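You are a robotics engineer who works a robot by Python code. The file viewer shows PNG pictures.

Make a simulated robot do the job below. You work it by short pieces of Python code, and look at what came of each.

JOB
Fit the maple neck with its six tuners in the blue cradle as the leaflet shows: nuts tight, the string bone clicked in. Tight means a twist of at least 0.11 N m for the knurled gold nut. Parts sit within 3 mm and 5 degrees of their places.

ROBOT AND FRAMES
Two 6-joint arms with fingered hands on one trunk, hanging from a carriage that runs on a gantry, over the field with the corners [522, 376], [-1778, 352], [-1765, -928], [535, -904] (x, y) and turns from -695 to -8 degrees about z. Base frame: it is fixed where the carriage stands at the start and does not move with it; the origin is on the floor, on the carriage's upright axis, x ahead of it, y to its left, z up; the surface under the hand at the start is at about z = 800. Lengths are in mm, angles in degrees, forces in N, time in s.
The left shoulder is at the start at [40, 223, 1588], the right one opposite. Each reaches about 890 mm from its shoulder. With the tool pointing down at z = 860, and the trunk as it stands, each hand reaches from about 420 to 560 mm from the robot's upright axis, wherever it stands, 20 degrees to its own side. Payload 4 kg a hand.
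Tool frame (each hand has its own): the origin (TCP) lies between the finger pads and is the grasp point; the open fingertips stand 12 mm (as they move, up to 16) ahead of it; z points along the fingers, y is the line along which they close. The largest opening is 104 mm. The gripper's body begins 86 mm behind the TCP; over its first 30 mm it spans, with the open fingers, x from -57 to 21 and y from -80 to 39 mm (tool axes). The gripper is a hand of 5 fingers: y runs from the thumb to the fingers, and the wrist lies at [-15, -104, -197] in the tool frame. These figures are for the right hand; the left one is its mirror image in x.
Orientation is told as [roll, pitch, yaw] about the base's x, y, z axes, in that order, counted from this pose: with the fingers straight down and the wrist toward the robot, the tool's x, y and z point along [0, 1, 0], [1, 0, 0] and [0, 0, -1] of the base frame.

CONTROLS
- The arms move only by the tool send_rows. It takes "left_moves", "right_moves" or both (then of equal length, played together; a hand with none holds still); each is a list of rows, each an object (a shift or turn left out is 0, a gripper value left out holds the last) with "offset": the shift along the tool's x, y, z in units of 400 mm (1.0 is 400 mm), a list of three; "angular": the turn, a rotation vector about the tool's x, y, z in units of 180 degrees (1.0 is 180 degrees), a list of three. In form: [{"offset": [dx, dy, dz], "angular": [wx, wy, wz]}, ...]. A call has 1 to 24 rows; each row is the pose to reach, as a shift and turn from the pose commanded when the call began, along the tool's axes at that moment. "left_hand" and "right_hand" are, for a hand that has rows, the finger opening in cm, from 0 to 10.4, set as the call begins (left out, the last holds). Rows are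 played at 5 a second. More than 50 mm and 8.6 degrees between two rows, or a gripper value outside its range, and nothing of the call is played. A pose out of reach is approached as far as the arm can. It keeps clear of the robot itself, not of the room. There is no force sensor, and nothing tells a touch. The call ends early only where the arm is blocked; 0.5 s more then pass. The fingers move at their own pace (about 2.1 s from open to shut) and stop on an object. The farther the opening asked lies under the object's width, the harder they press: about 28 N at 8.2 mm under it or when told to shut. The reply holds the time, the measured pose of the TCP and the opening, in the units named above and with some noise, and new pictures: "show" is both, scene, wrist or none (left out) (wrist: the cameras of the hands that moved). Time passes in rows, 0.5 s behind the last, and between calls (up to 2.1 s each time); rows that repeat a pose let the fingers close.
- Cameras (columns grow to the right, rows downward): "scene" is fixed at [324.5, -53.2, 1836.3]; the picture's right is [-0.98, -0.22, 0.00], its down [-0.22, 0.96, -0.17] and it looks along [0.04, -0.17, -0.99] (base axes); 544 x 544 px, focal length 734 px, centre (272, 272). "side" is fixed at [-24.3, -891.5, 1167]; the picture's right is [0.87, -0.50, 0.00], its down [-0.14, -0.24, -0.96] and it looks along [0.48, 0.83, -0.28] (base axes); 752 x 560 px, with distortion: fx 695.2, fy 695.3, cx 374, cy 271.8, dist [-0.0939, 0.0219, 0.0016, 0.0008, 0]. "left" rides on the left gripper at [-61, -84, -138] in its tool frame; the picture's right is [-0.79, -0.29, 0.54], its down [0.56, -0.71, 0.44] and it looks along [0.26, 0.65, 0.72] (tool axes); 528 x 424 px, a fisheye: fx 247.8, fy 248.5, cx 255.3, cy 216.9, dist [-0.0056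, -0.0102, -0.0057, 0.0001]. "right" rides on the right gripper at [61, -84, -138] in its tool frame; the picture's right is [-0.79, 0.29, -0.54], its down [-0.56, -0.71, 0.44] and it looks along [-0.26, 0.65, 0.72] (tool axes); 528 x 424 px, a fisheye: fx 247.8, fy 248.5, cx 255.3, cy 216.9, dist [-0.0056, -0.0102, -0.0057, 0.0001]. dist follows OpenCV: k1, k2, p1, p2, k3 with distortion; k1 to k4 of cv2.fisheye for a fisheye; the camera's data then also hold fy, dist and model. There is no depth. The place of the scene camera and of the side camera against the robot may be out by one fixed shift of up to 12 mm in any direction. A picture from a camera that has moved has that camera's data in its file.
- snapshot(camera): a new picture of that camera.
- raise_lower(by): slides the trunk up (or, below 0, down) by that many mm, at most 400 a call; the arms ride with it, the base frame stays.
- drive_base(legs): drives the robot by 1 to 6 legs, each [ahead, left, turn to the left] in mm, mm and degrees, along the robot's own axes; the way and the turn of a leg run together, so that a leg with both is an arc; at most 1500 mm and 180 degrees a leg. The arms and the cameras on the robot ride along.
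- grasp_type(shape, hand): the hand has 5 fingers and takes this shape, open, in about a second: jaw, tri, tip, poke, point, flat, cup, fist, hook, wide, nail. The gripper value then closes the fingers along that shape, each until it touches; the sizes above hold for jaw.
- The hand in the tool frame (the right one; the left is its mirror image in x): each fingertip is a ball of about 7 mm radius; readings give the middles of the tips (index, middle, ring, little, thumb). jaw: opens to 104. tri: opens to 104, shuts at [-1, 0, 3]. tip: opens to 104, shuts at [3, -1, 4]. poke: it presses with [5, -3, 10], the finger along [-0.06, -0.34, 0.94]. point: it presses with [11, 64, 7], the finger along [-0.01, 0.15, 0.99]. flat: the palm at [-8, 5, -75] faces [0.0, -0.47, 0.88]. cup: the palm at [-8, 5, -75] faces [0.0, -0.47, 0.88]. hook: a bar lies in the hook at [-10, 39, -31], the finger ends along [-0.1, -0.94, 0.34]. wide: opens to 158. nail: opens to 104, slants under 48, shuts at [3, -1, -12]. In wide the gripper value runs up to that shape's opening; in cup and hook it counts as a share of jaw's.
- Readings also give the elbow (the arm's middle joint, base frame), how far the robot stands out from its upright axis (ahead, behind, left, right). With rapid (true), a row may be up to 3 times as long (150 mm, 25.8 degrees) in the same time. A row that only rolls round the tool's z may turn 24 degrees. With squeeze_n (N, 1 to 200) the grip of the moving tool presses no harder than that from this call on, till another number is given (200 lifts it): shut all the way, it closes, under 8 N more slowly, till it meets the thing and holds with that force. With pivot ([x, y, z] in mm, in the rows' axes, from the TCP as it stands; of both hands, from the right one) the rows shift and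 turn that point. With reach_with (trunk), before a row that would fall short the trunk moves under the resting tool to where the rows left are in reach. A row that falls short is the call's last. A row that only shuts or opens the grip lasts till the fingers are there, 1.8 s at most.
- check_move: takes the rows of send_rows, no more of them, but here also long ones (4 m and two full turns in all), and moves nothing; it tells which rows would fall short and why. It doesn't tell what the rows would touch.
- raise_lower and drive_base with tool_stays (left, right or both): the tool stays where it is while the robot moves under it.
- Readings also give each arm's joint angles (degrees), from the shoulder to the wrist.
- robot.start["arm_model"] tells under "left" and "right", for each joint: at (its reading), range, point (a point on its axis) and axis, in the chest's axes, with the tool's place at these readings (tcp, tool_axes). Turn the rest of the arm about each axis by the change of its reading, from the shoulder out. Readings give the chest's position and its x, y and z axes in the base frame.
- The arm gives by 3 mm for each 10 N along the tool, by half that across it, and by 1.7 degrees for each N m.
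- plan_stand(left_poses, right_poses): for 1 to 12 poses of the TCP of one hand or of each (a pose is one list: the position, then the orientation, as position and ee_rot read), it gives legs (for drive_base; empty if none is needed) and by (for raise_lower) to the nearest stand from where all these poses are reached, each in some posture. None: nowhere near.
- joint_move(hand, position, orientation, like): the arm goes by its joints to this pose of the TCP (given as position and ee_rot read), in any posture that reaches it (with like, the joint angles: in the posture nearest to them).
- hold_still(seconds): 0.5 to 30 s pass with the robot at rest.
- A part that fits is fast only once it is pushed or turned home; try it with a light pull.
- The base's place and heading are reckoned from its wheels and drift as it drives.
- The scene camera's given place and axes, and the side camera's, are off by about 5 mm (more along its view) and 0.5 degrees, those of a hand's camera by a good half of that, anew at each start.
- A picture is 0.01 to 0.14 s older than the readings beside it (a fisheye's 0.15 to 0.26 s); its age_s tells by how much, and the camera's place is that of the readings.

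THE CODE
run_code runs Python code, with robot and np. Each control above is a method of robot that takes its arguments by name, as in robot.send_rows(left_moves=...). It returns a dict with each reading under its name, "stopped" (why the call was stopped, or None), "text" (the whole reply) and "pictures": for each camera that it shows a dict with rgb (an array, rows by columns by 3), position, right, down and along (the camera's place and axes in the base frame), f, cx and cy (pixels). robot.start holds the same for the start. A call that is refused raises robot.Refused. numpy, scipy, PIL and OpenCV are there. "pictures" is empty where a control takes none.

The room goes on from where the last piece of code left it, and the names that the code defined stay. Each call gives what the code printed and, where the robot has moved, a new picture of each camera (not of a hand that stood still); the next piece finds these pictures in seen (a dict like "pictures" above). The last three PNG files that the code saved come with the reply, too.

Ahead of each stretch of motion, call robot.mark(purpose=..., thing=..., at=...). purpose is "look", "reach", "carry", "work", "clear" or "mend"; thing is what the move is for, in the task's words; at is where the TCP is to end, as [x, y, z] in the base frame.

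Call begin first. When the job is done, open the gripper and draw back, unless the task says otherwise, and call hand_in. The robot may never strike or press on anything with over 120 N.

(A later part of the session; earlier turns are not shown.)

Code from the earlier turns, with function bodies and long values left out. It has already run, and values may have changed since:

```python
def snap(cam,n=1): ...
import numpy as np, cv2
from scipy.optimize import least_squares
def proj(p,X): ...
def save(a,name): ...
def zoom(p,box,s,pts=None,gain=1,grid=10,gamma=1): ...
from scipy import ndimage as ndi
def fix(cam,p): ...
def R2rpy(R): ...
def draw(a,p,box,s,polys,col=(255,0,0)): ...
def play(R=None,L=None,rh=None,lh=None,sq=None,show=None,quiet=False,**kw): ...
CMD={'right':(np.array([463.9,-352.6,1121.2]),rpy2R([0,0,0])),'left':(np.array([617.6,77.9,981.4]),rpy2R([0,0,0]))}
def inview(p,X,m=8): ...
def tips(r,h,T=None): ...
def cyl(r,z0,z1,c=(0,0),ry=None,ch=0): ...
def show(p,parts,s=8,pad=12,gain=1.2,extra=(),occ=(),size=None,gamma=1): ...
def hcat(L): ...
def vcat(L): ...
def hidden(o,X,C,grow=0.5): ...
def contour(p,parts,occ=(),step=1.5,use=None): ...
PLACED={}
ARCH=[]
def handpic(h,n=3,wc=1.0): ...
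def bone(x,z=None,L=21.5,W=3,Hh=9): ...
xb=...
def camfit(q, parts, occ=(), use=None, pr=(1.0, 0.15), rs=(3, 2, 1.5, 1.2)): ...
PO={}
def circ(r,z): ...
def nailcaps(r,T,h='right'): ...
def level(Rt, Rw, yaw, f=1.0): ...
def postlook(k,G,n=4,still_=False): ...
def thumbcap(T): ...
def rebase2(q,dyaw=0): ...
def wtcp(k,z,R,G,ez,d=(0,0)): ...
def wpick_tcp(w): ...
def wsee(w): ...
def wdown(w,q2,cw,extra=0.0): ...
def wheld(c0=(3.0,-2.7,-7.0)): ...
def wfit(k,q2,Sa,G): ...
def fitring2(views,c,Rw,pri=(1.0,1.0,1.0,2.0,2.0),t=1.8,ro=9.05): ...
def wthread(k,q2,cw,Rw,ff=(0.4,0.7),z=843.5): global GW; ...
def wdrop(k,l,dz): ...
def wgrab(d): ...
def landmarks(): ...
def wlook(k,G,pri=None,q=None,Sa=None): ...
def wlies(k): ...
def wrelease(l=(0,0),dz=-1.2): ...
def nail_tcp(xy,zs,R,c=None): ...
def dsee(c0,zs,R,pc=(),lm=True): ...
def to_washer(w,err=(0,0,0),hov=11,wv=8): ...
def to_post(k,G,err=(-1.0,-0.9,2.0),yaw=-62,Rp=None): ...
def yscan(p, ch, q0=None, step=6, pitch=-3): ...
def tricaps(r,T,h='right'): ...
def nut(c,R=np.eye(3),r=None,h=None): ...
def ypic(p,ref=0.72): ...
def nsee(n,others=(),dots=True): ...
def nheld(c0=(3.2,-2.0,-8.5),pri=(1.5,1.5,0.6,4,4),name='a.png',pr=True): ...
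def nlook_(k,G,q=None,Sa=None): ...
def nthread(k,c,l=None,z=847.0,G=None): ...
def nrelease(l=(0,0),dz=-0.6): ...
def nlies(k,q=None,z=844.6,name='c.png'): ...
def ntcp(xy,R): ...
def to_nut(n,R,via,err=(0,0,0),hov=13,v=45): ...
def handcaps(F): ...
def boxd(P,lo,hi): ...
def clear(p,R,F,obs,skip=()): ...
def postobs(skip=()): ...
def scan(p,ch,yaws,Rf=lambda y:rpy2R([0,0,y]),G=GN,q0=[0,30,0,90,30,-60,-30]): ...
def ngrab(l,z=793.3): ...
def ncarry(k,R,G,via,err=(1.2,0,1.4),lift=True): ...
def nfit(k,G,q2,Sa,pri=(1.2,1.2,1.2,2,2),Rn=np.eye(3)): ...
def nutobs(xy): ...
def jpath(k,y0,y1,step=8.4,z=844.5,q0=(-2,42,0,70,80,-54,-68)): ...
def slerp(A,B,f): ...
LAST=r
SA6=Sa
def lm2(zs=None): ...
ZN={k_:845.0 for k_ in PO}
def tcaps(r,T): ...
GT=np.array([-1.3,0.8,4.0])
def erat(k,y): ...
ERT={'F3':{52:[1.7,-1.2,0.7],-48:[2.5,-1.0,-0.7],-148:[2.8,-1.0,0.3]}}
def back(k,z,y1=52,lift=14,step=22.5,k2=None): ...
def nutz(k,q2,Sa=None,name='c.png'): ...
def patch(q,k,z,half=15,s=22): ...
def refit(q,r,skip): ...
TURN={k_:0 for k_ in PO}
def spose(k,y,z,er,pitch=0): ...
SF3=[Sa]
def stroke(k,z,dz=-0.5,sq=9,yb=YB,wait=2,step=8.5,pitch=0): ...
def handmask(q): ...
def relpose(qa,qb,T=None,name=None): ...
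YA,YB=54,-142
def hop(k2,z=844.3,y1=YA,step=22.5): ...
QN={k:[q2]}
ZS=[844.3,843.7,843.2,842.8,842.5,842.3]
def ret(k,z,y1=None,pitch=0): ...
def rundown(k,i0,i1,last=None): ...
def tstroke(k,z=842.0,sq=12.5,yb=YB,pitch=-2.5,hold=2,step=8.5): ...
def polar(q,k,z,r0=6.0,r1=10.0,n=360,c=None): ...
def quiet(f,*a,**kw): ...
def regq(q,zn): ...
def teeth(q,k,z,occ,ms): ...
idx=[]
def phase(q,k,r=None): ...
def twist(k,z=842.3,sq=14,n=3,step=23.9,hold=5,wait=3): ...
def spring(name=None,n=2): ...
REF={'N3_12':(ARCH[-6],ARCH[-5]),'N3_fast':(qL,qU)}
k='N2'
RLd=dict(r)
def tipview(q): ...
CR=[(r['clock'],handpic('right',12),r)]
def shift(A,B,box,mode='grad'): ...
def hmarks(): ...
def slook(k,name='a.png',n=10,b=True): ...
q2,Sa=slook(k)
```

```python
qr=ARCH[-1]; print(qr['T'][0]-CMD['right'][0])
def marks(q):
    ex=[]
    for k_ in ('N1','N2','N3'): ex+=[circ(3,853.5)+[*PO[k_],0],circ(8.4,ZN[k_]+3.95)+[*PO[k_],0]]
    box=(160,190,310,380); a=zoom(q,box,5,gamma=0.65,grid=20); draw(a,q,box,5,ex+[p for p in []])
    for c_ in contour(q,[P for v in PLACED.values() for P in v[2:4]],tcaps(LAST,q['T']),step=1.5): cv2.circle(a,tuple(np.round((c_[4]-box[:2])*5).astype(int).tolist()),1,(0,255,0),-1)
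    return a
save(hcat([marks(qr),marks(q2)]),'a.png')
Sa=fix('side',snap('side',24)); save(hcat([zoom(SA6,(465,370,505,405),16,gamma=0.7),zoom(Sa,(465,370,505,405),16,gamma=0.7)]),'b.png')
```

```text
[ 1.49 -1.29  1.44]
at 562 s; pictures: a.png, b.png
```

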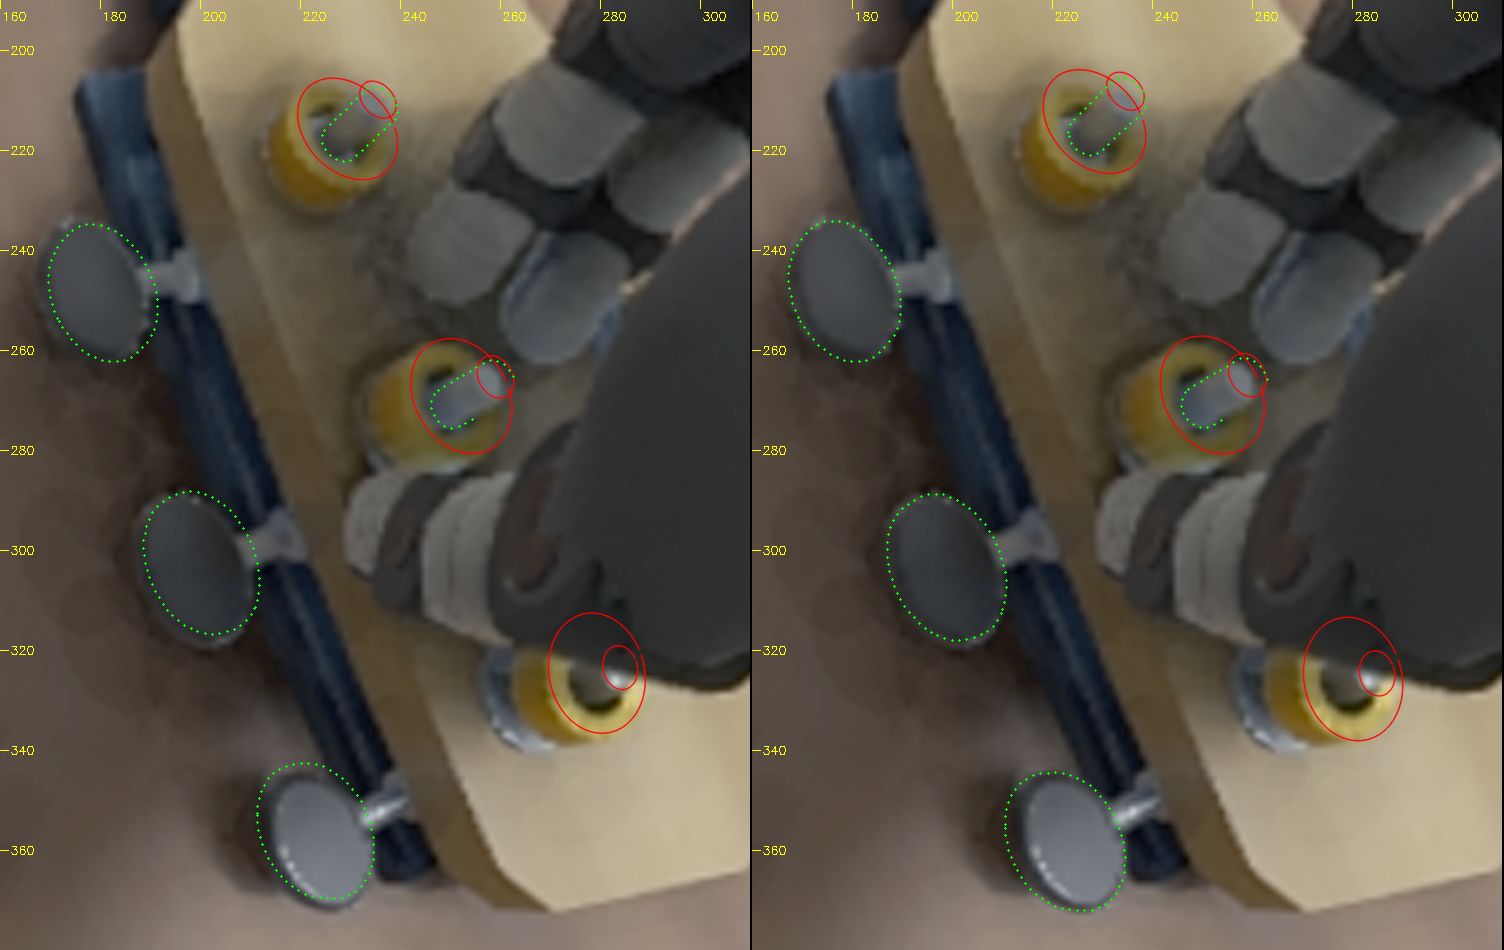

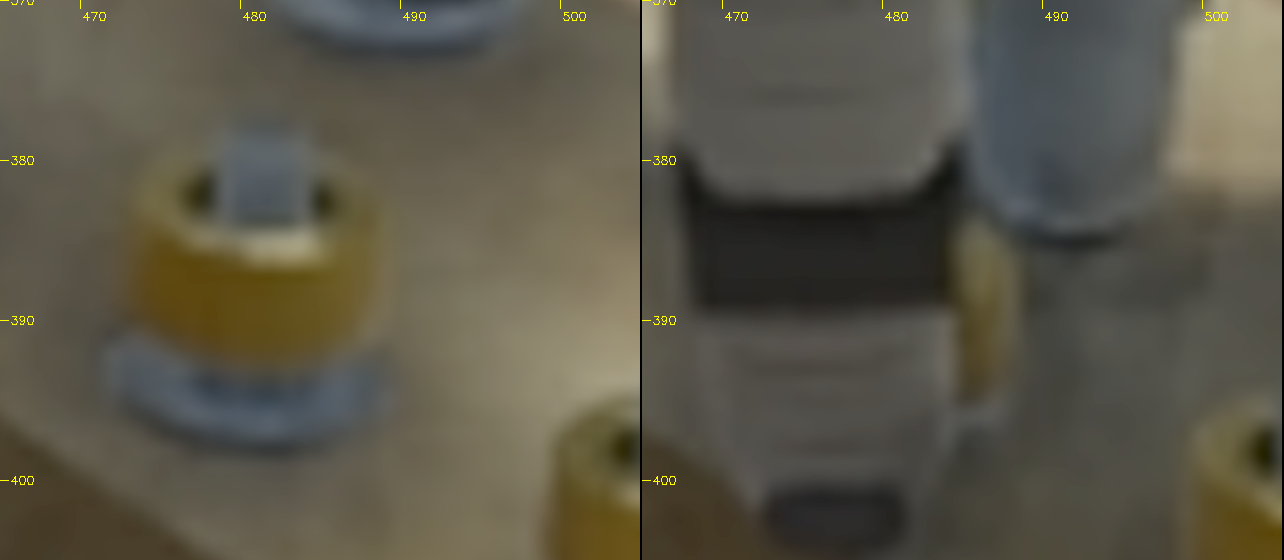

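```python
def shift_head(D):
    D=np.array(D,float)
    for k_ in PO: PO[k_]=np.array(PO[k_],float)+D[:2]
    for n_ in PLACED: PLACED[n_]=[P+np.r_[D[:2],0] for P in PLACED[n_]]
print({n_:[np.shape(P) for P in v] for n_,v in PLACED.items()})
shift_head([-0.45,-0.6]); PO['N2']=PO['N2']+[-0.4,0.3]
ERT[k][52]=[2.0,-1.3,0.4]
def gstroke(k,z=842.0,sq=12,yb=YB,pitch=-3,step=8.5,wait=1):
    p0,R=CMD['right']; ya=R2rpy(R)[2]; dec=[6,3.8,2.2,1.1,0.45,0.15]; n=min(int(np.ceil((ya-yb-sum(dec))/step-1e-6)),24-wait-len(dec)); st=min(step,(ya-yb-sum(dec))/n)
    ys=ya-np.cumsum([0]*wait+[st]*n+dec); P=[spose(k,y,z,erat(k,y),pitch) for y in ys]; yb=ys[-1]
    r=play(R=P,rh=0,sq=sq,quiet=True); TURN[k]+=ya-yb; F=np.array(r['right_fingertips'])
    print('tighten',k,'to %.1f'%yb,r['stopped'],'w',r['right_gripper_width'],F[[0,1,4]].tolist(),'meas-cmd',(np.array(r['right_position'])-CMD['right'][0]).round(1),r['right_ee_rot'],'total %.0f'%TURN[k]); return r
r=gstroke(k); ZN[k]=841.0
q2,Sa=slook(k,name='b.png')
x,qL,qU=spring(); REF['N2_a']=(qL,qU)
q2,Sa=slook(k); QN[k].append(q2); save(patch(q2,k,845),'c.png')
```

```text
{'T2': [(24, 3), (64, 3), (128, 3), (128, 3), (64, 3), (64, 3)], 'T1': [(24, 3), (64, 3), (128, 3), (128, 3), (64, 3), (64, 3)], 'T3': [(24, 3), (64, 3), (128, 3), (128, 3), (64, 3), (64, 3)], 'T4': [(24, 3), (64, 3), (128, 3), (128, 3), (64, 3), (64, 3)], 'T5': [(24, 3), (64, 3), (128, 3), (128, 3), (64, 3), (64, 3)], 'T6': [(24, 3), (64, 3), (128, 3), (128, 3), (64, 3), (64, 3)]}
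tighten N2 to -114.2 None w 7.2 [[6.3, 7.1, 2.5], [-10.3, 8.9, 1.8], [-1.8, -6.5, 0.7]] meas-cmd [ 2.1 -2.   6.1] [0.6, -3.4, -114.6] total 1120
camfit [ 0.19 -1.32  0.61 -0.16  0.22 -0.21] [0.05 0.06 0.12 0.1  0.08 0.05] 0.74 tcp-cmd [ 2.11 -2.75  4.05]
 yaw -115 nut in tool [-2.02 -0.77  9.03] tips [[6.3, 7.1, 2.5], [-10.3, 8.9, 1.8], [-1.8, -6.5, 0.7]] r [11.2 12.4  6.2] z [848.  848.8 849. ]
rel [ 0.26  0.69 -4.16  0.5   0.05 -0.11] n 297 med res 0.271
   twist about 0.06 N m [[5.7, 21.5, 3.9], [-10.3, 20.9, 4.7], [-0.1, -22.6, 2.3]] 568.3 [0.1, -3.0, -114.4]
camfit [ 0.27 -0.83 -0.16  0.06  0.17 -0.34] [0.06 0.08 0.17 0.1  0.1  0.05] 0.77 tcp-cmd [ 2.48 -1.8   0.29]
 yaw -115 nut in tool [-1.92  0.51  5.34] tips [[5.7, 21.5, 3.9], [-10.3, 20.9, 4.7], [-0.1, -22.6, 2.3]] r [22.2 22.  23.3] z [843.6 842.7 842.8]
at 568 s; pictures: scene, right, side, b.png, a.png, c.png
```

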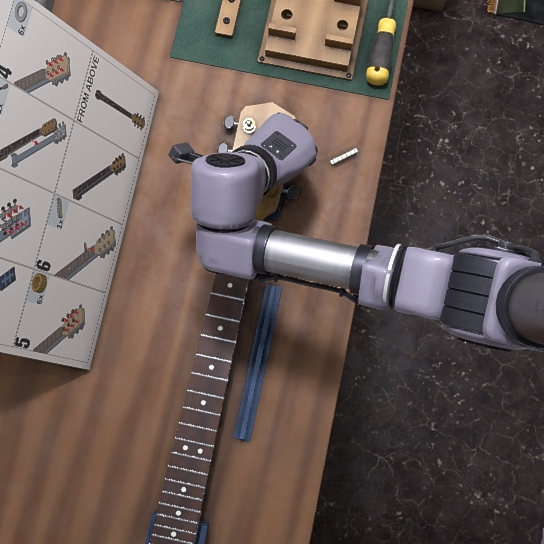

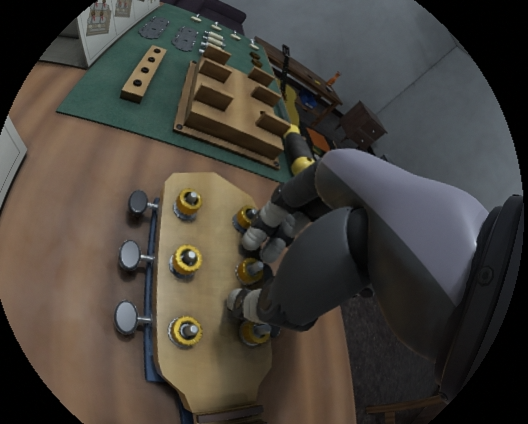

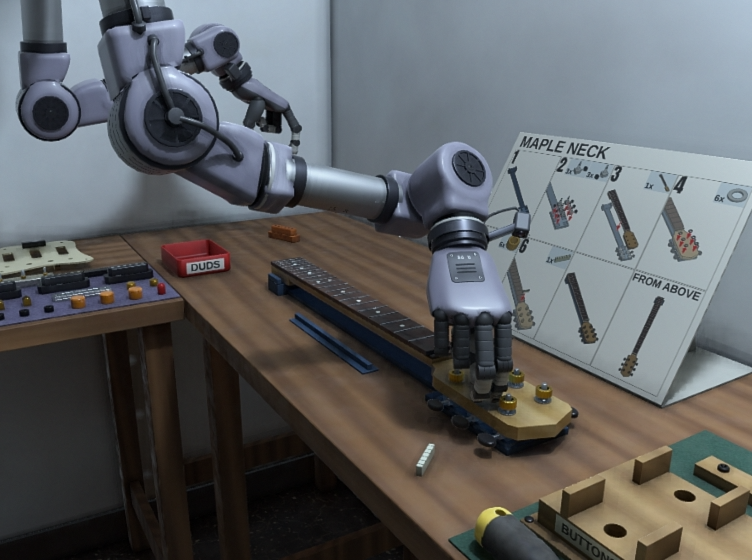

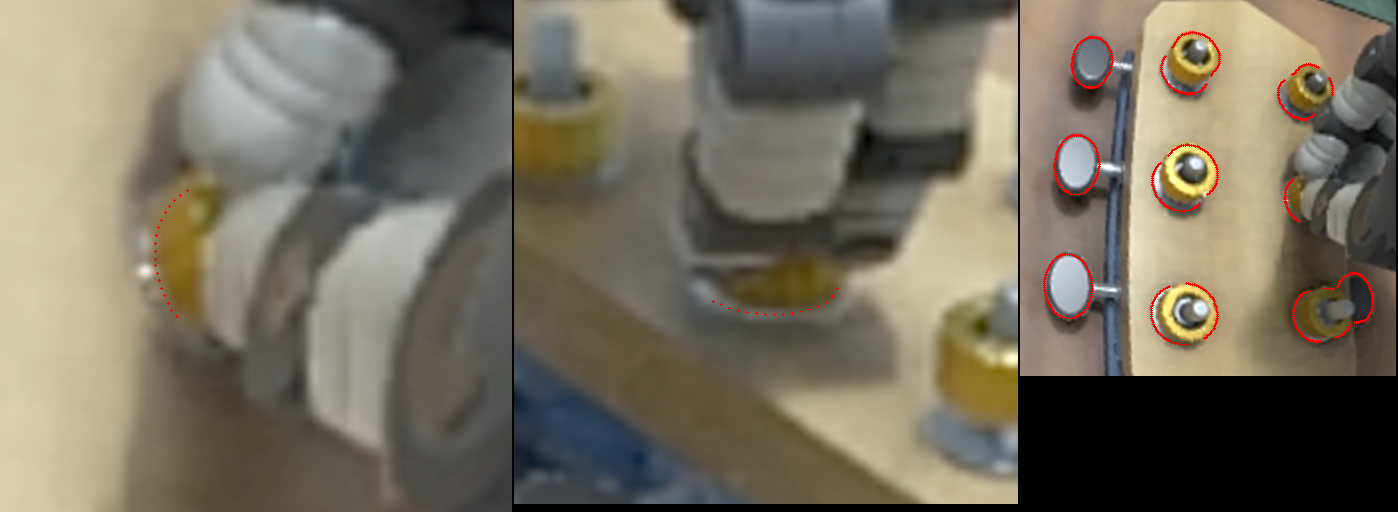

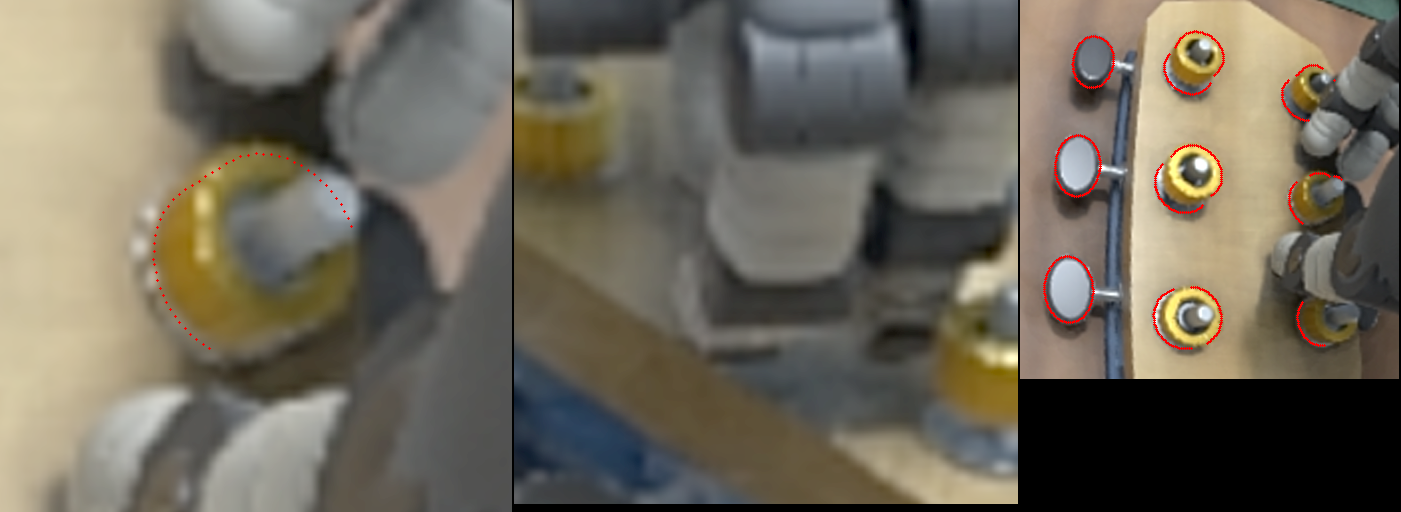

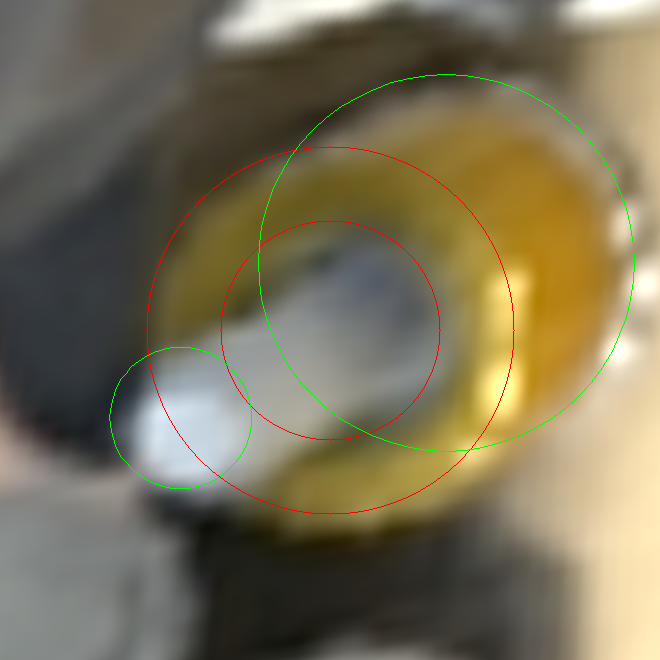

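```python
def pstroke(k,yb,z=839.0,sq=15,pitch=-3,step=8.5,wait=3):
    p0,R=CMD['right']; ya=R2rpy(R)[2]; z0=(p0+R@GT+erat(k,ya))[2]; dec=[6,3.8,2.2,1.1,0.45,0.15]; n=min(int(np.ceil((ya-yb-sum(dec))/step-1e-6)),24-wait-len(dec)); st=min(step,(ya-yb-sum(dec))/n)
    ys=ya-np.cumsum([0]*wait+[st]*n+dec); zs=[z0+(z-z0)*min(1,(i+1)/2) for i in range(len(ys))]; P=[spose(k,y,z_,erat(k,y),pitch) for y,z_ in zip(ys,zs)]; yb=ys[-1]
    r=play(R=P,rh=0,sq=sq,quiet=True); TURN[k]+=ya-yb; F=np.array(r['right_fingertips'])
    print('tighten',k,'to %.1f'%yb,r['stopped'],'w',r['right_gripper_width'],F[[0,1,4]].tolist(),'meas-cmd',(np.array(r['right_position'])-CMD['right'][0]).round(1),r['right_ee_rot'],'total %.0f'%TURN[k]); return r
robot.mark(purpose='mend',thing='knurled gold nut',at=spose(k,-114.2,841,[0,0,0],-3)[0].tolist())
ret(k,841.5,y1=-60,pitch=-3)
r=pstroke(k,-114.2)
q2,Sa=slook(k,name='b.png')
x,qL,qU=spring(); REF['N2_b']=(qL,qU)
q2,Sa=slook(k); QN[k].append(q2); save(hcat([patch(q,k,845) for q in QN[k][-2:]]),'c.png')
for q in QN[k][-2:]: c,w=phase(q,k); print(np.degrees(np.angle(c)).round(),(np.abs(c)*100).round(1),w)
```

```text
tighten N2 to -114.2 None w 0.0 [[6.0, 4.6, 5.3], [-10.2, -4.2, 1.2], [-0.2, -4.0, 1.3]] meas-cmd [ 6.3 -1.   7.7] [0.4, -3.0, -114.4] total 1174
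camfit [ 0.57 -0.04  0.93 -0.3   0.07 -0.25] [0.05 0.06 0.13 0.1  0.09 0.05] 0.76 tcp-cmd [ 5.02 -0.54  6.51]
 yaw -115 nut in tool [-3.75  2.49  8.67] tips [[6.0, 4.6, 5.3], [-10.2, -4.2, 1.2], [-0.2, -4.0, 1.3]] r [9.9 9.6 7.8] z [844.5 848.  848. ]
rel [-3.54 -1.31 -4.    0.15  0.18 -0.21] n 284 med res 0.278
   twist about 0.12 N m [[7.0, 21.8, 4.1], [-9.1, 22.4, 3.7], [0.0, -23.2, 2.4]] 574.7 [0.2, -2.9, -114.5]
camfit [-0.48 -0.94 -0.32 -0.1   0.11 -0.38] [0.05 0.07 0.16 0.1  0.09 0.05] 0.73 tcp-cmd [ 1.63 -1.87  2.6 ]
 yaw -115 nut in tool [-1.18  0.12  4.64] tips [[7.0, 21.8, 4.1], [-9.1, 22.4, 3.7], [0.0, -23.2, 2.4]] r [23.1 23.6 23.4] z [842.7 843.1 842. ]
[-59.  18.  75.] [1.7 2.3 2.5] 0.4694444444444445
[-114.   31.  118.] [0.4 0.5 0.7] 0.47777777777777786
at 575 s; pictures: scene, side, b.png, a.png, c.png
```

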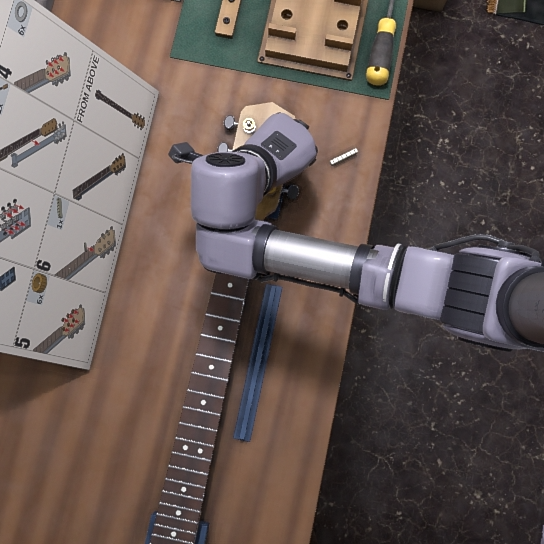

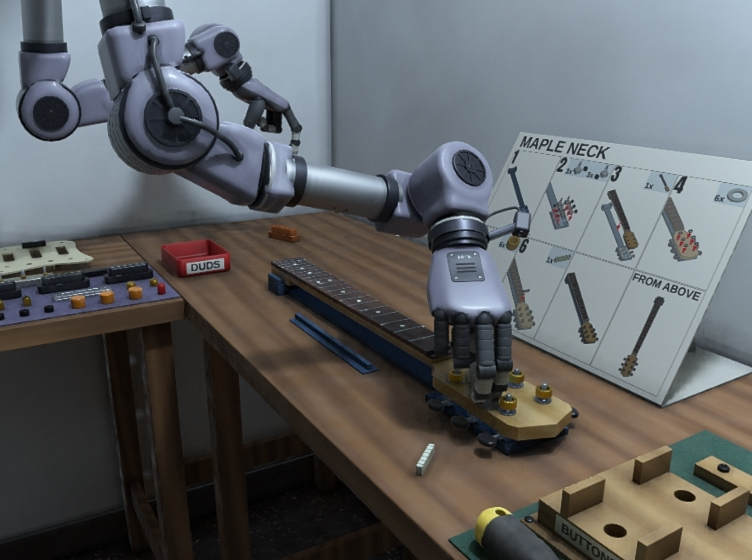

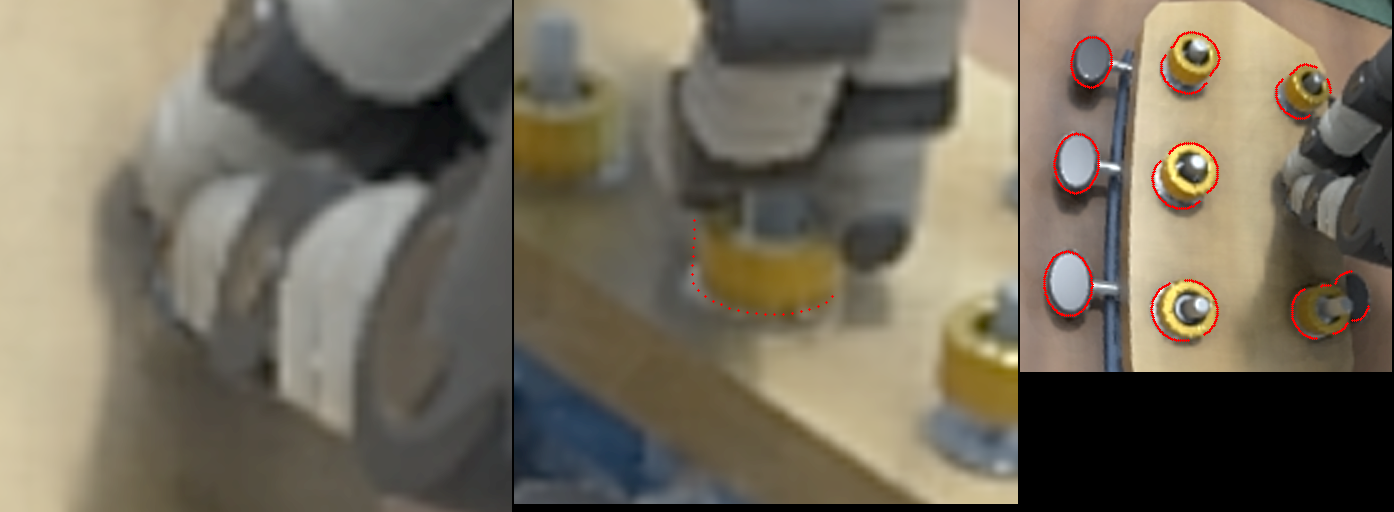

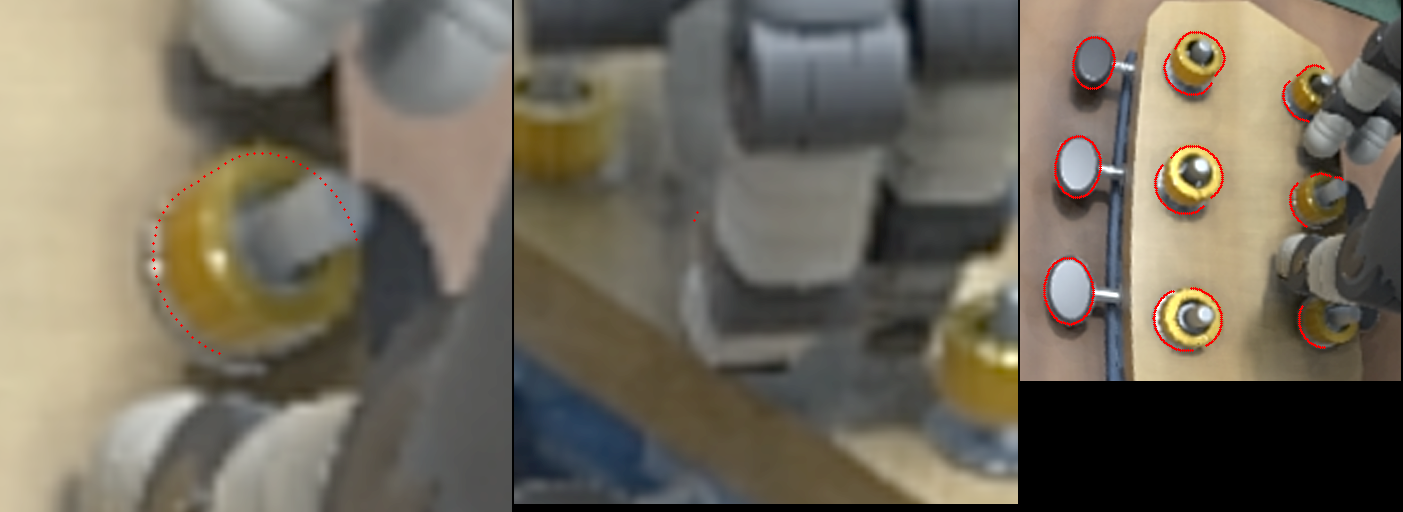

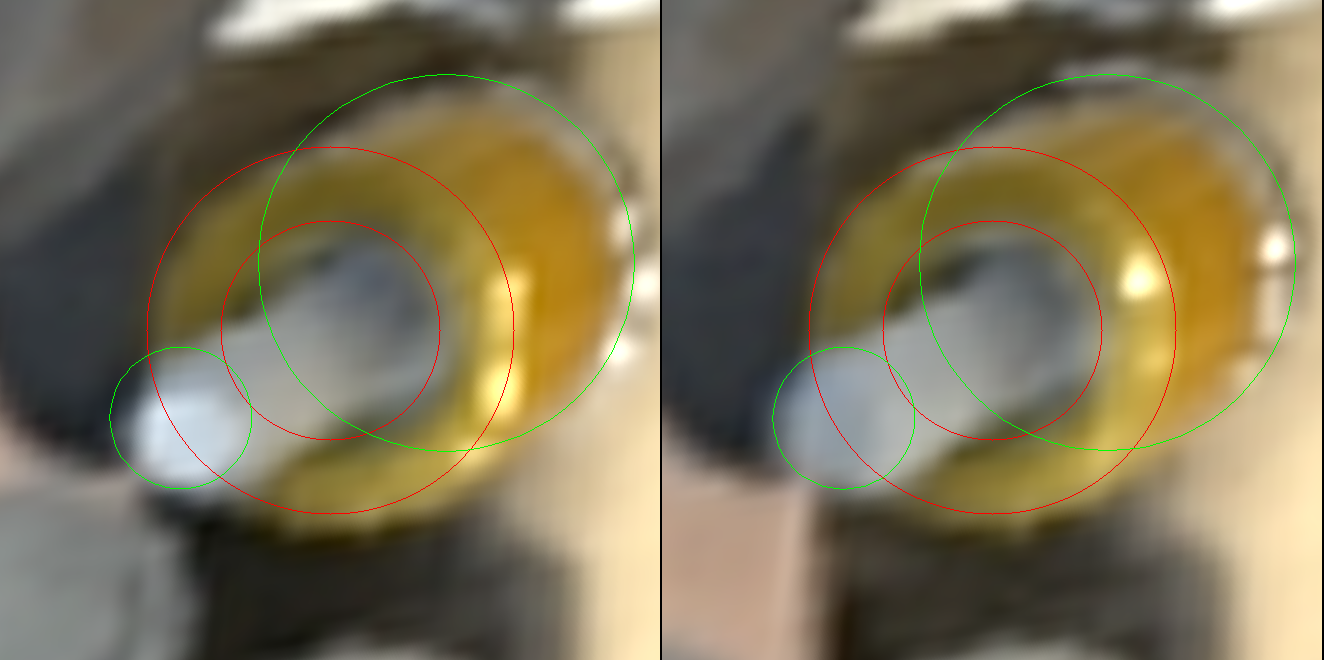

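```python
def nudge(k,da=14,z=842.0,sq=12,pitch=-3,wait=3,prof=(0.2,0.45,0.68,0.85,0.95,0.99,1,1,1)):
    p0,R=CMD['right']; ya=R2rpy(R)[2]
    P=[spose(k,ya,z,erat(k,ya),pitch)]*wait+[spose(k,ya-da*f,z,erat(k,ya-da*f),pitch) for f in prof]
    r=play(R=P,rh=0,sq=sq,quiet=True); TURN[k]+=da; F=np.array(r['right_fingertips'])
    print('nudge',k,'to %.1f'%(ya-da),r['stopped'],'w',r['right_gripper_width'],F[[0,1,4]].tolist(),'meas-cmd',(np.array(r['right_position'])-CMD['right'][0]).round(1),r['right_ee_rot']); return r
ERT[k][-148]=[2.1,-1.7,0.2]; ERT[k][-48]=[2.1,-1.4,0.0]
r=nudge(k,z=841.8)
q2,Sa=slook(k,name='b.png')
x,qL,qU=spring(); REF['N2_c']=(qL,qU)
q2,Sa=slook(k); QN[k].append(q2); save(hcat([patch(q,k,845) for q in QN[k][-2:]]),'c.png')
for q in QN[k][-3:]: c,w=phase(q,k); print(np.degrees(np.angle(c)).round(),(np.abs(c)*100).round(1),w)
```

```text
nudge N2 to -128.2 None w 0.0 [[6.0, 6.0, 5.1], [-10.3, 4.2, 3.9], [-0.1, -9.0, 2.9]] meas-cmd [ 2.8 -1.7  1.8] [0.2, -3.0, -128.1]
camfit [-0.4  -0.5  -0.88 -0.17  0.3  -0.16] [0.05 0.05 0.12 0.09 0.08 0.05] 0.69 tcp-cmd [ 1.34 -1.59 -0.07]
 yaw -128 nut in tool [-0.67  0.32  4.55] tips [[6.0, 6.0, 5.1], [-10.3, 4.2, 3.9], [-0.1, -9.0, 2.9]] r [ 8.8 10.4  9.4] z [840.8 841.9 842.1]
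rel [ 0.64  0.01  0.3   0.05 -0.14 -0.02] n 300 med res 0.142
   twist about 0.01 N m [[6.7, 19.9, 4.3], [-9.1, 19.6, 4.2], [0.2, -21.0, 2.6]] 579.3 [0.0, -2.9, -128.3]
camfit [-0.53 -0.31 -1.4  -0.22  0.07 -0.13] [0.05 0.06 0.14 0.1  0.09 0.05] 0.67 tcp-cmd [ 1.89 -1.56  0.06]
 yaw -128 nut in tool [-1.1   0.69  4.69] tips [[6.7, 19.9, 4.3], [-9.1, 19.6, 4.2], [0.2, -21.0, 2.6]] r [20.7 20.5 21.8] z [842.5 842.5 841.9]
[-59.  18.  75.] [1.7 2.3 2.5] 0.4694444444444445
[-114.   31.  118.] [0.4 0.5 0.7] 0.47777777777777786
[105. -69. -21.] [1.1 0.7 2.2] 0.45000000000000007
at 579 s; pictures: scene, right, side, b.png, a.png, c.png
```

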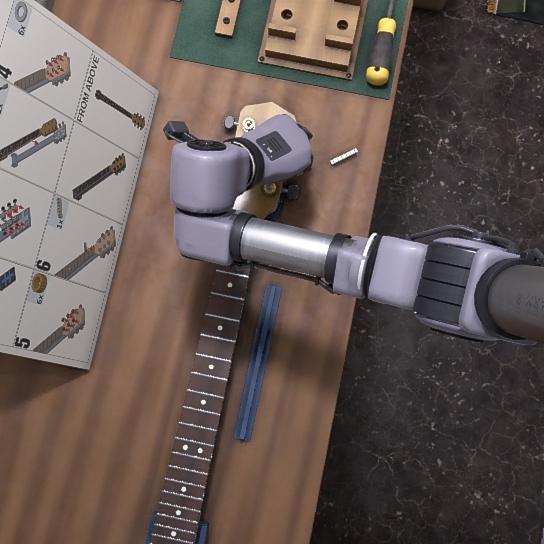

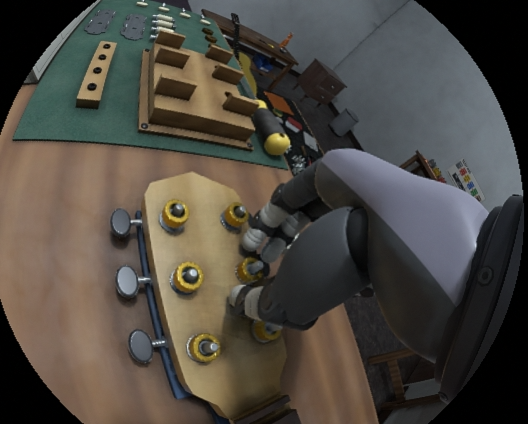

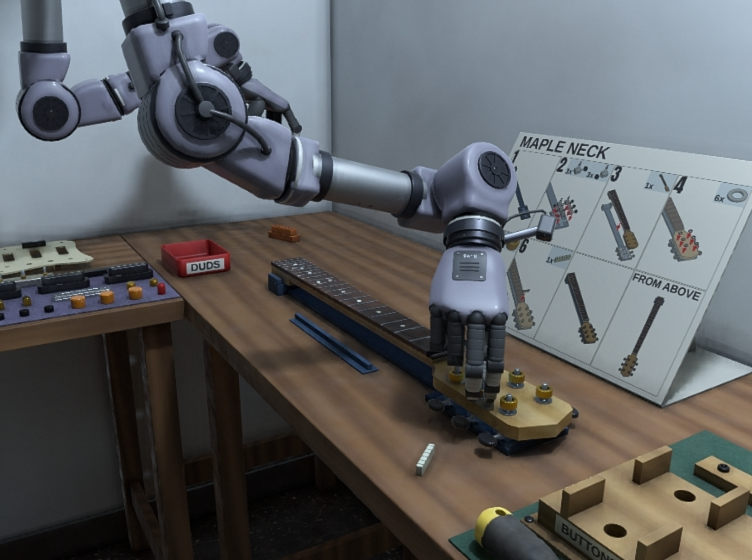

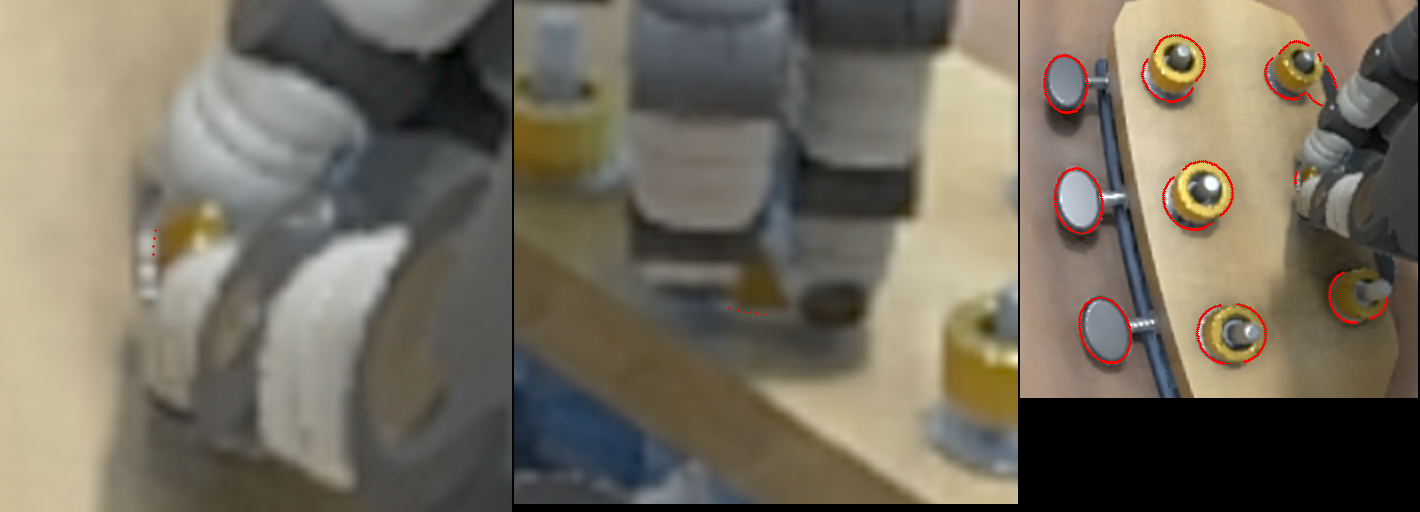

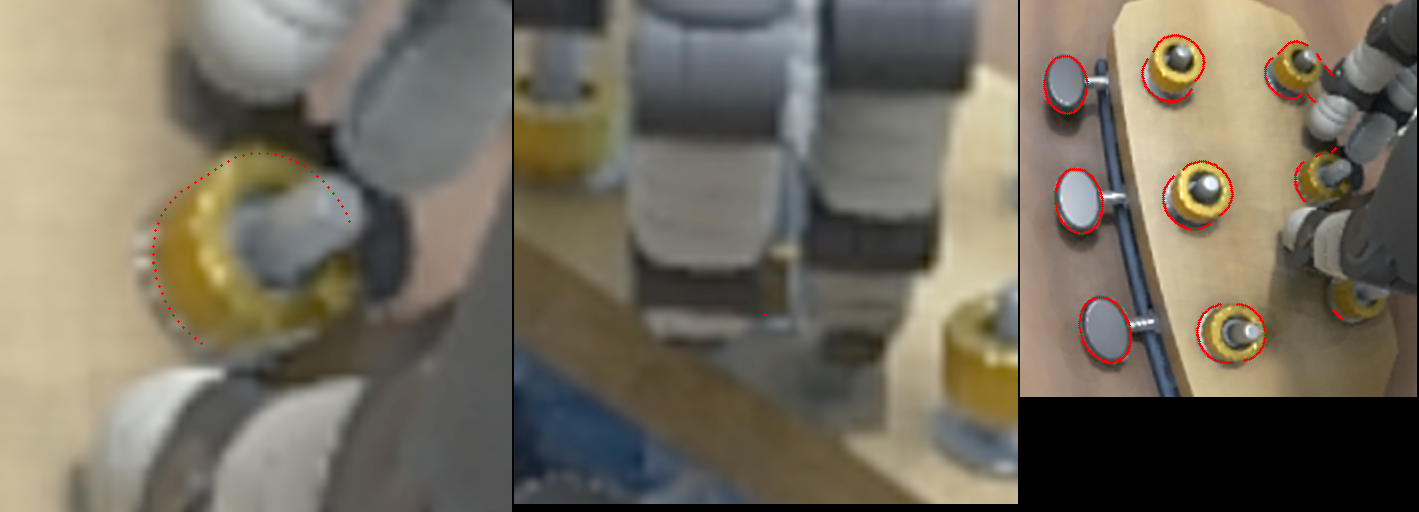

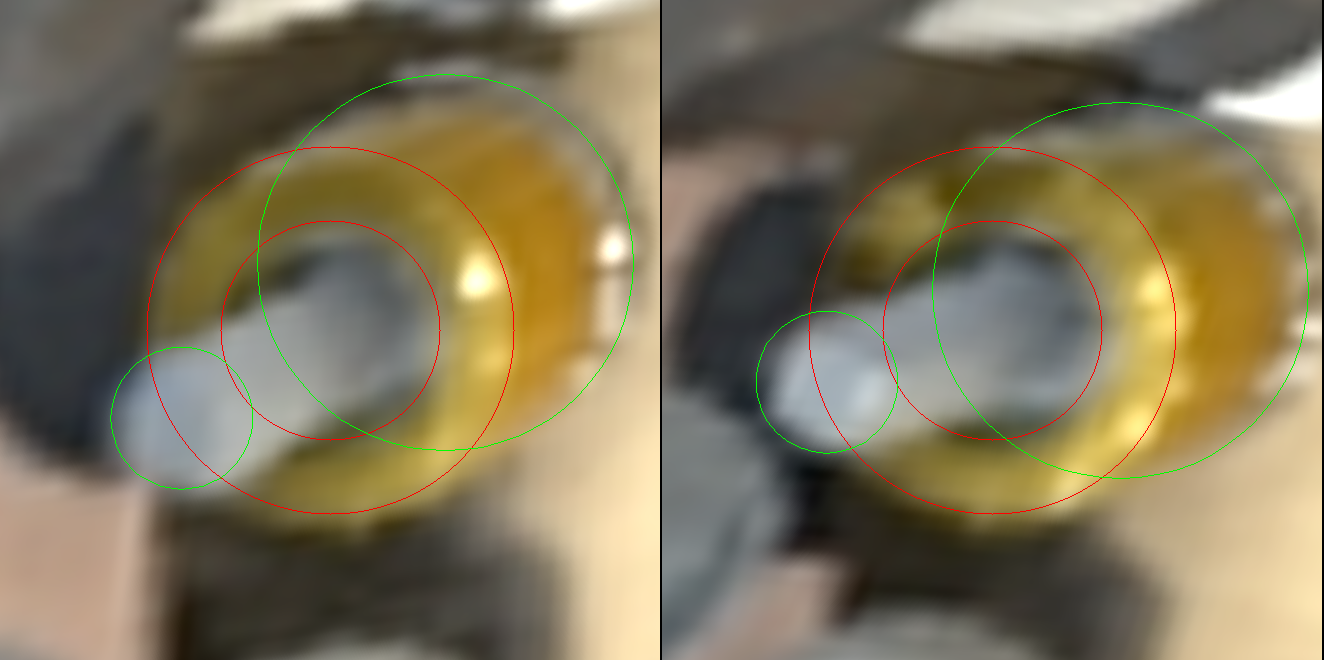

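```python
def cf(q,r,zn=None):
    old=dict(ZN); ZN.update(zn or {}); L=hmarks(); ZN.update(old)
    return quiet(camfit,q,L,tcaps(r,q['T']),pr=(2,0.15),rs=(4,3,2,1.5,1.2))
qa_=cf(REF['N2_free'][0],RLd,{'N2':844.4}); qb_=cf(REF['N2_free'][1],CR[-1][2],{'N2':844.4})
print('stroke 1 loaded',qa_['T'][0].round(2),'open',qb_['T'][0].round(2),'cmd',spose('N2',-134.5,844.6,[2,-1.5,0],-2.5)[0].round(1))
for t,q,r in CR:
    qq=cf(q,r,{'N2':843.7}); print(t,qq['T'][0].round(2),tips(r,'right',qq['T'])[[0,1,4],2].round(1))
print('cmd',spose('N2',-141.5,841.7,[2,-1.5,0],-2.5)[0].round(1))
print(LAST['text'])
```

```text
stroke 1 loaded [ 399.37 -376.02  848.5 ] open [ 399.05 -374.89  848.15] cmd [ 397.2 -374.2  848.6]
523.8 [ 398.74 -376.17  847.24] [844.8 844.3 844.2]
524.3 [ 398.83 -376.05  847.34] [845.  844.4 844.3]
524.8 [ 398.85 -376.04  847.42] [845.  844.5 844.4]
525.3 [ 398.87 -376.01  847.5 ] [845.1 844.6 844.4]
527.0 [ 398.93 -375.9   846.2 ] [844.  843.5 842. ]
cmd [ 397.2 -374.4  845.7]
clock: 579.3
left_position: [480.5, 385.8, 1009.3]
left_ee_rot: [0.1, -0.1, 0.1]
left_gripper_width: 70.9
left_shape: tri
left_fingertips: [[-8.8, 43.5, 4.6], [9.7, 42.8, 4.5], [26.2, -7.3, -56.4], [41.6, -9.9, -61.5], [0.7, -44.3, 2.6]]
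left_joint angles: [-8.6, 5.2, 0.0, 123.2, 3.8, -77.4, 3.0]
left_elbow: [77.7, 349.1, 1105.1]
right_position: [400.6, -375.4, 847.6]
right_ee_rot: [0.0, -2.9, -128.3]
right_gripper_width: 27.3
right_shape: tri
right_fingertips: [[6.7, 19.9, 4.3], [-9.1, 19.6, 4.2], [-25.8, -6.6, -56.3], [-42.1, -10.8, -61.3], [0.2, -21.0, 2.6]]
right_joint angles: [5.6, 11.5, 0.0, 69.0, -20.8, -98.4, 126.0]
right_elbow: [162.5, -193.9, 1114.1]
right joints allow a turn about the tool's z of: [50.0, -280.0]
trunk travel left (down, up): [-621.0, 179.0]
robot x, y, heading: [62.7, 98.0, 0.1]
stands out: [491.0, 94.0, 351.0, 518.0]
chest position: [61.1, 95.6, 1447.3]
chest axes: [[1.0, 0.0016, 0.0001], [-0.0016, 1.0, -0.0001], [-0.0001, 0.0001, 1.0]]
at 579 s; pictures: none, as the robot has not moved
```

```python
def rim(q,k,z,occ,c0=None,ret_all=False):
    # radius of the nut's top outline against angle, on the side away from the camera where it is a silhouette
    c=np.array(PO[k] if c0 is None else c0,float); C=np.array(q['position']); th=np.radians(np.arange(360)); U_=np.c_[np.cos(th),np.sin(th)]
    for it in range(3):
        rr=np.linspace(6.2,10.6,45); P=np.concatenate([c+rr[:,None,None]*U_[None],np.full((45,360,1),z)],-1)
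        uv=proj(q,P.reshape(-1,3)).reshape(45,360,2); A=q['rgb'].astype(float)
        im=np.stack([ndi.map_coordinates(A[...,i],[uv[...,1],uv[...,0]],order=3) for i in range(3)],-1)
        ins=ndi.gaussian_filter1d(im[3:10].mean(0),7,axis=0,mode='wrap'); out=ndi.gaussian_filter1d(im[-9:-2].mean(0),7,axis=0,mode='wrap'); d=ins-out; dn=np.linalg.norm(d,axis=1)
        f=np.clip(((im-out)*d).sum(-1)/(dn**2+1e-6),-0.3,1.3); r=rr[8]+f[8:40].sum(0)*(rr[1]-rr[0])
        ok=~hidden(C,np.c_[c+9.6*U_,np.full(360,z)],occ+[('c',np.r_[c,z],np.r_[c,852.5],3.3)],grow=0.7)&~hidden(C,np.c_[c+7*U_,np.full(360,z)],occ+[('c',np.r_[c,z],np.r_[c,852.5],3.3)],grow=0.7)
        w=ok*np.clip(dn,0,70)**2
        B=np.c_[np.ones(360),U_]; s=np.linalg.lstsq(np.vstack([B*np.sqrt(w)[:,None],np.diag([60,20,20.])]),np.r_[(r-8.35)*np.sqrt(w),0,0,0],rcond=None)[0]; c=c+np.clip(s[1:],-0.8,0.8)
    ws=ndi.gaussian_filter1d(w,10,mode='wrap')+1e-6; hp=r-ndi.gaussian_filter1d(r*w,10,mode='wrap')/ws
    a=(w*hp*np.exp(-1j*18*th)).sum()/w.sum()*2; res=hp-np.real(a*np.exp(1j*18*th)); n=(w.sum()**2/(w**2).sum())/6; sd=np.sqrt((w*res**2).sum()/w.sum()*2/n)
    ang=(-np.degrees(np.angle(a))/18)%20
    return (ang,abs(a),np.degrees(sd/max(abs(a),1e-6))/18,c-PO[k])+((r,w,hp) if ret_all else ())
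REG={}
def reg(i,zn):
    if i not in REG: REG[i]=regq(ARCH[i],zn)
    return REG[i]
i0=idx[0]
for kk in ('N1','F2'):
  out=[]
  for i in range(i0+6,len(ARCH)):
    q=ARCH[i]
    if np.linalg.norm(q['T'][0][:2]-[425,-375])>80 or np.linalg.norm(q['T'][0]-ARCH[i-1]['T'][0])<0.05 or i<idx[0]+14: continue
    qq,occ=reg(i,dict(ZN,N2=843,N3=842,F3=842))
    if not inview(qq,np.r_[PO[kk],849],18) or hidden(qq['position'],np.r_[PO[kk],849][None],occ,grow=2).any(): continue
    a=rim(qq,kk,848.7,occ); out.append('%d y%.0f: %.1f(%.2f,%.1f)'%(i,R2rpy(qq['T'][1])[2],a[0],a[1],a[2]))
  print(kk,'; '.join(out))
```

```text
N1 129 y52: 1.4(0.19,0.3); 132 y-148: 9.8(0.05,4.8); 138 y-137: 16.6(0.11,2.7); 140 y-137: 17.0(0.10,2.3); 141 y53: 0.2(0.09,0.6); 142 y54: 2.0(0.14,0.5); 143 y-141: 19.2(0.09,2.2); 144 y-142: 1.4(0.15,1.3); 147 y-135: 19.0(0.12,1.7); 149 y-135: 17.5(0.08,2.6); 151 y-135: 15.5(0.02,10.6); 152 y-135: 0.2(0.14,1.4); 155 y-135: 18.1(0.17,1.2); 157 y-135: 0.7(0.14,1.2); 158 y-142: 0.6(0.11,1.2); 159 y-142: 0.3(0.10,1.3); 161 y-142: 19.6(0.10,1.4); 162 y-142: 0.2(0.10,1.3); 165 y-115: 1.0(0.11,1.9); 167 y-115: 6.9(0.14,1.8); 169 y-115: 5.0(0.15,1.4); 171 y-115: 2.7(0.24,1.2); 173 y-128: 1.0(0.12,1.9); 175 y-128: 1.2(0.15,1.3)
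F2 132 y-148: 15.5(0.23,1.0); 138 y-137: 12.0(0.12,1.6); 140 y-137: 15.0(0.06,2.7); 143 y-141: 14.7(0.09,0.9); 144 y-142: 14.8(0.10,0.7); 147 y-135: 16.2(0.15,0.6); 149 y-135: 15.4(0.14,0.6); 151 y-135: 15.2(0.12,0.6); 152 y-135: 16.1(0.14,0.5); 155 y-135: 16.1(0.10,1.0); 157 y-135: 16.0(0.13,0.6); 158 y-142: 16.2(0.19,0.6); 159 y-142: 15.8(0.21,0.6); 161 y-142: 15.8(0.21,0.5); 162 y-142: 14.9(0.08,1.4); 165 y-115: 15.7(0.09,1.3); 167 y-115: 15.8(0.12,0.7); 169 y-115: 17.0(0.10,1.1); 171 y-115: 14.7(0.12,0.6); 173 y-128: 16.3(0.09,0.8); 175 y-128: 15.4(0.10,1.1)
at 579 s; pictures: none, as the robot has not moved
```

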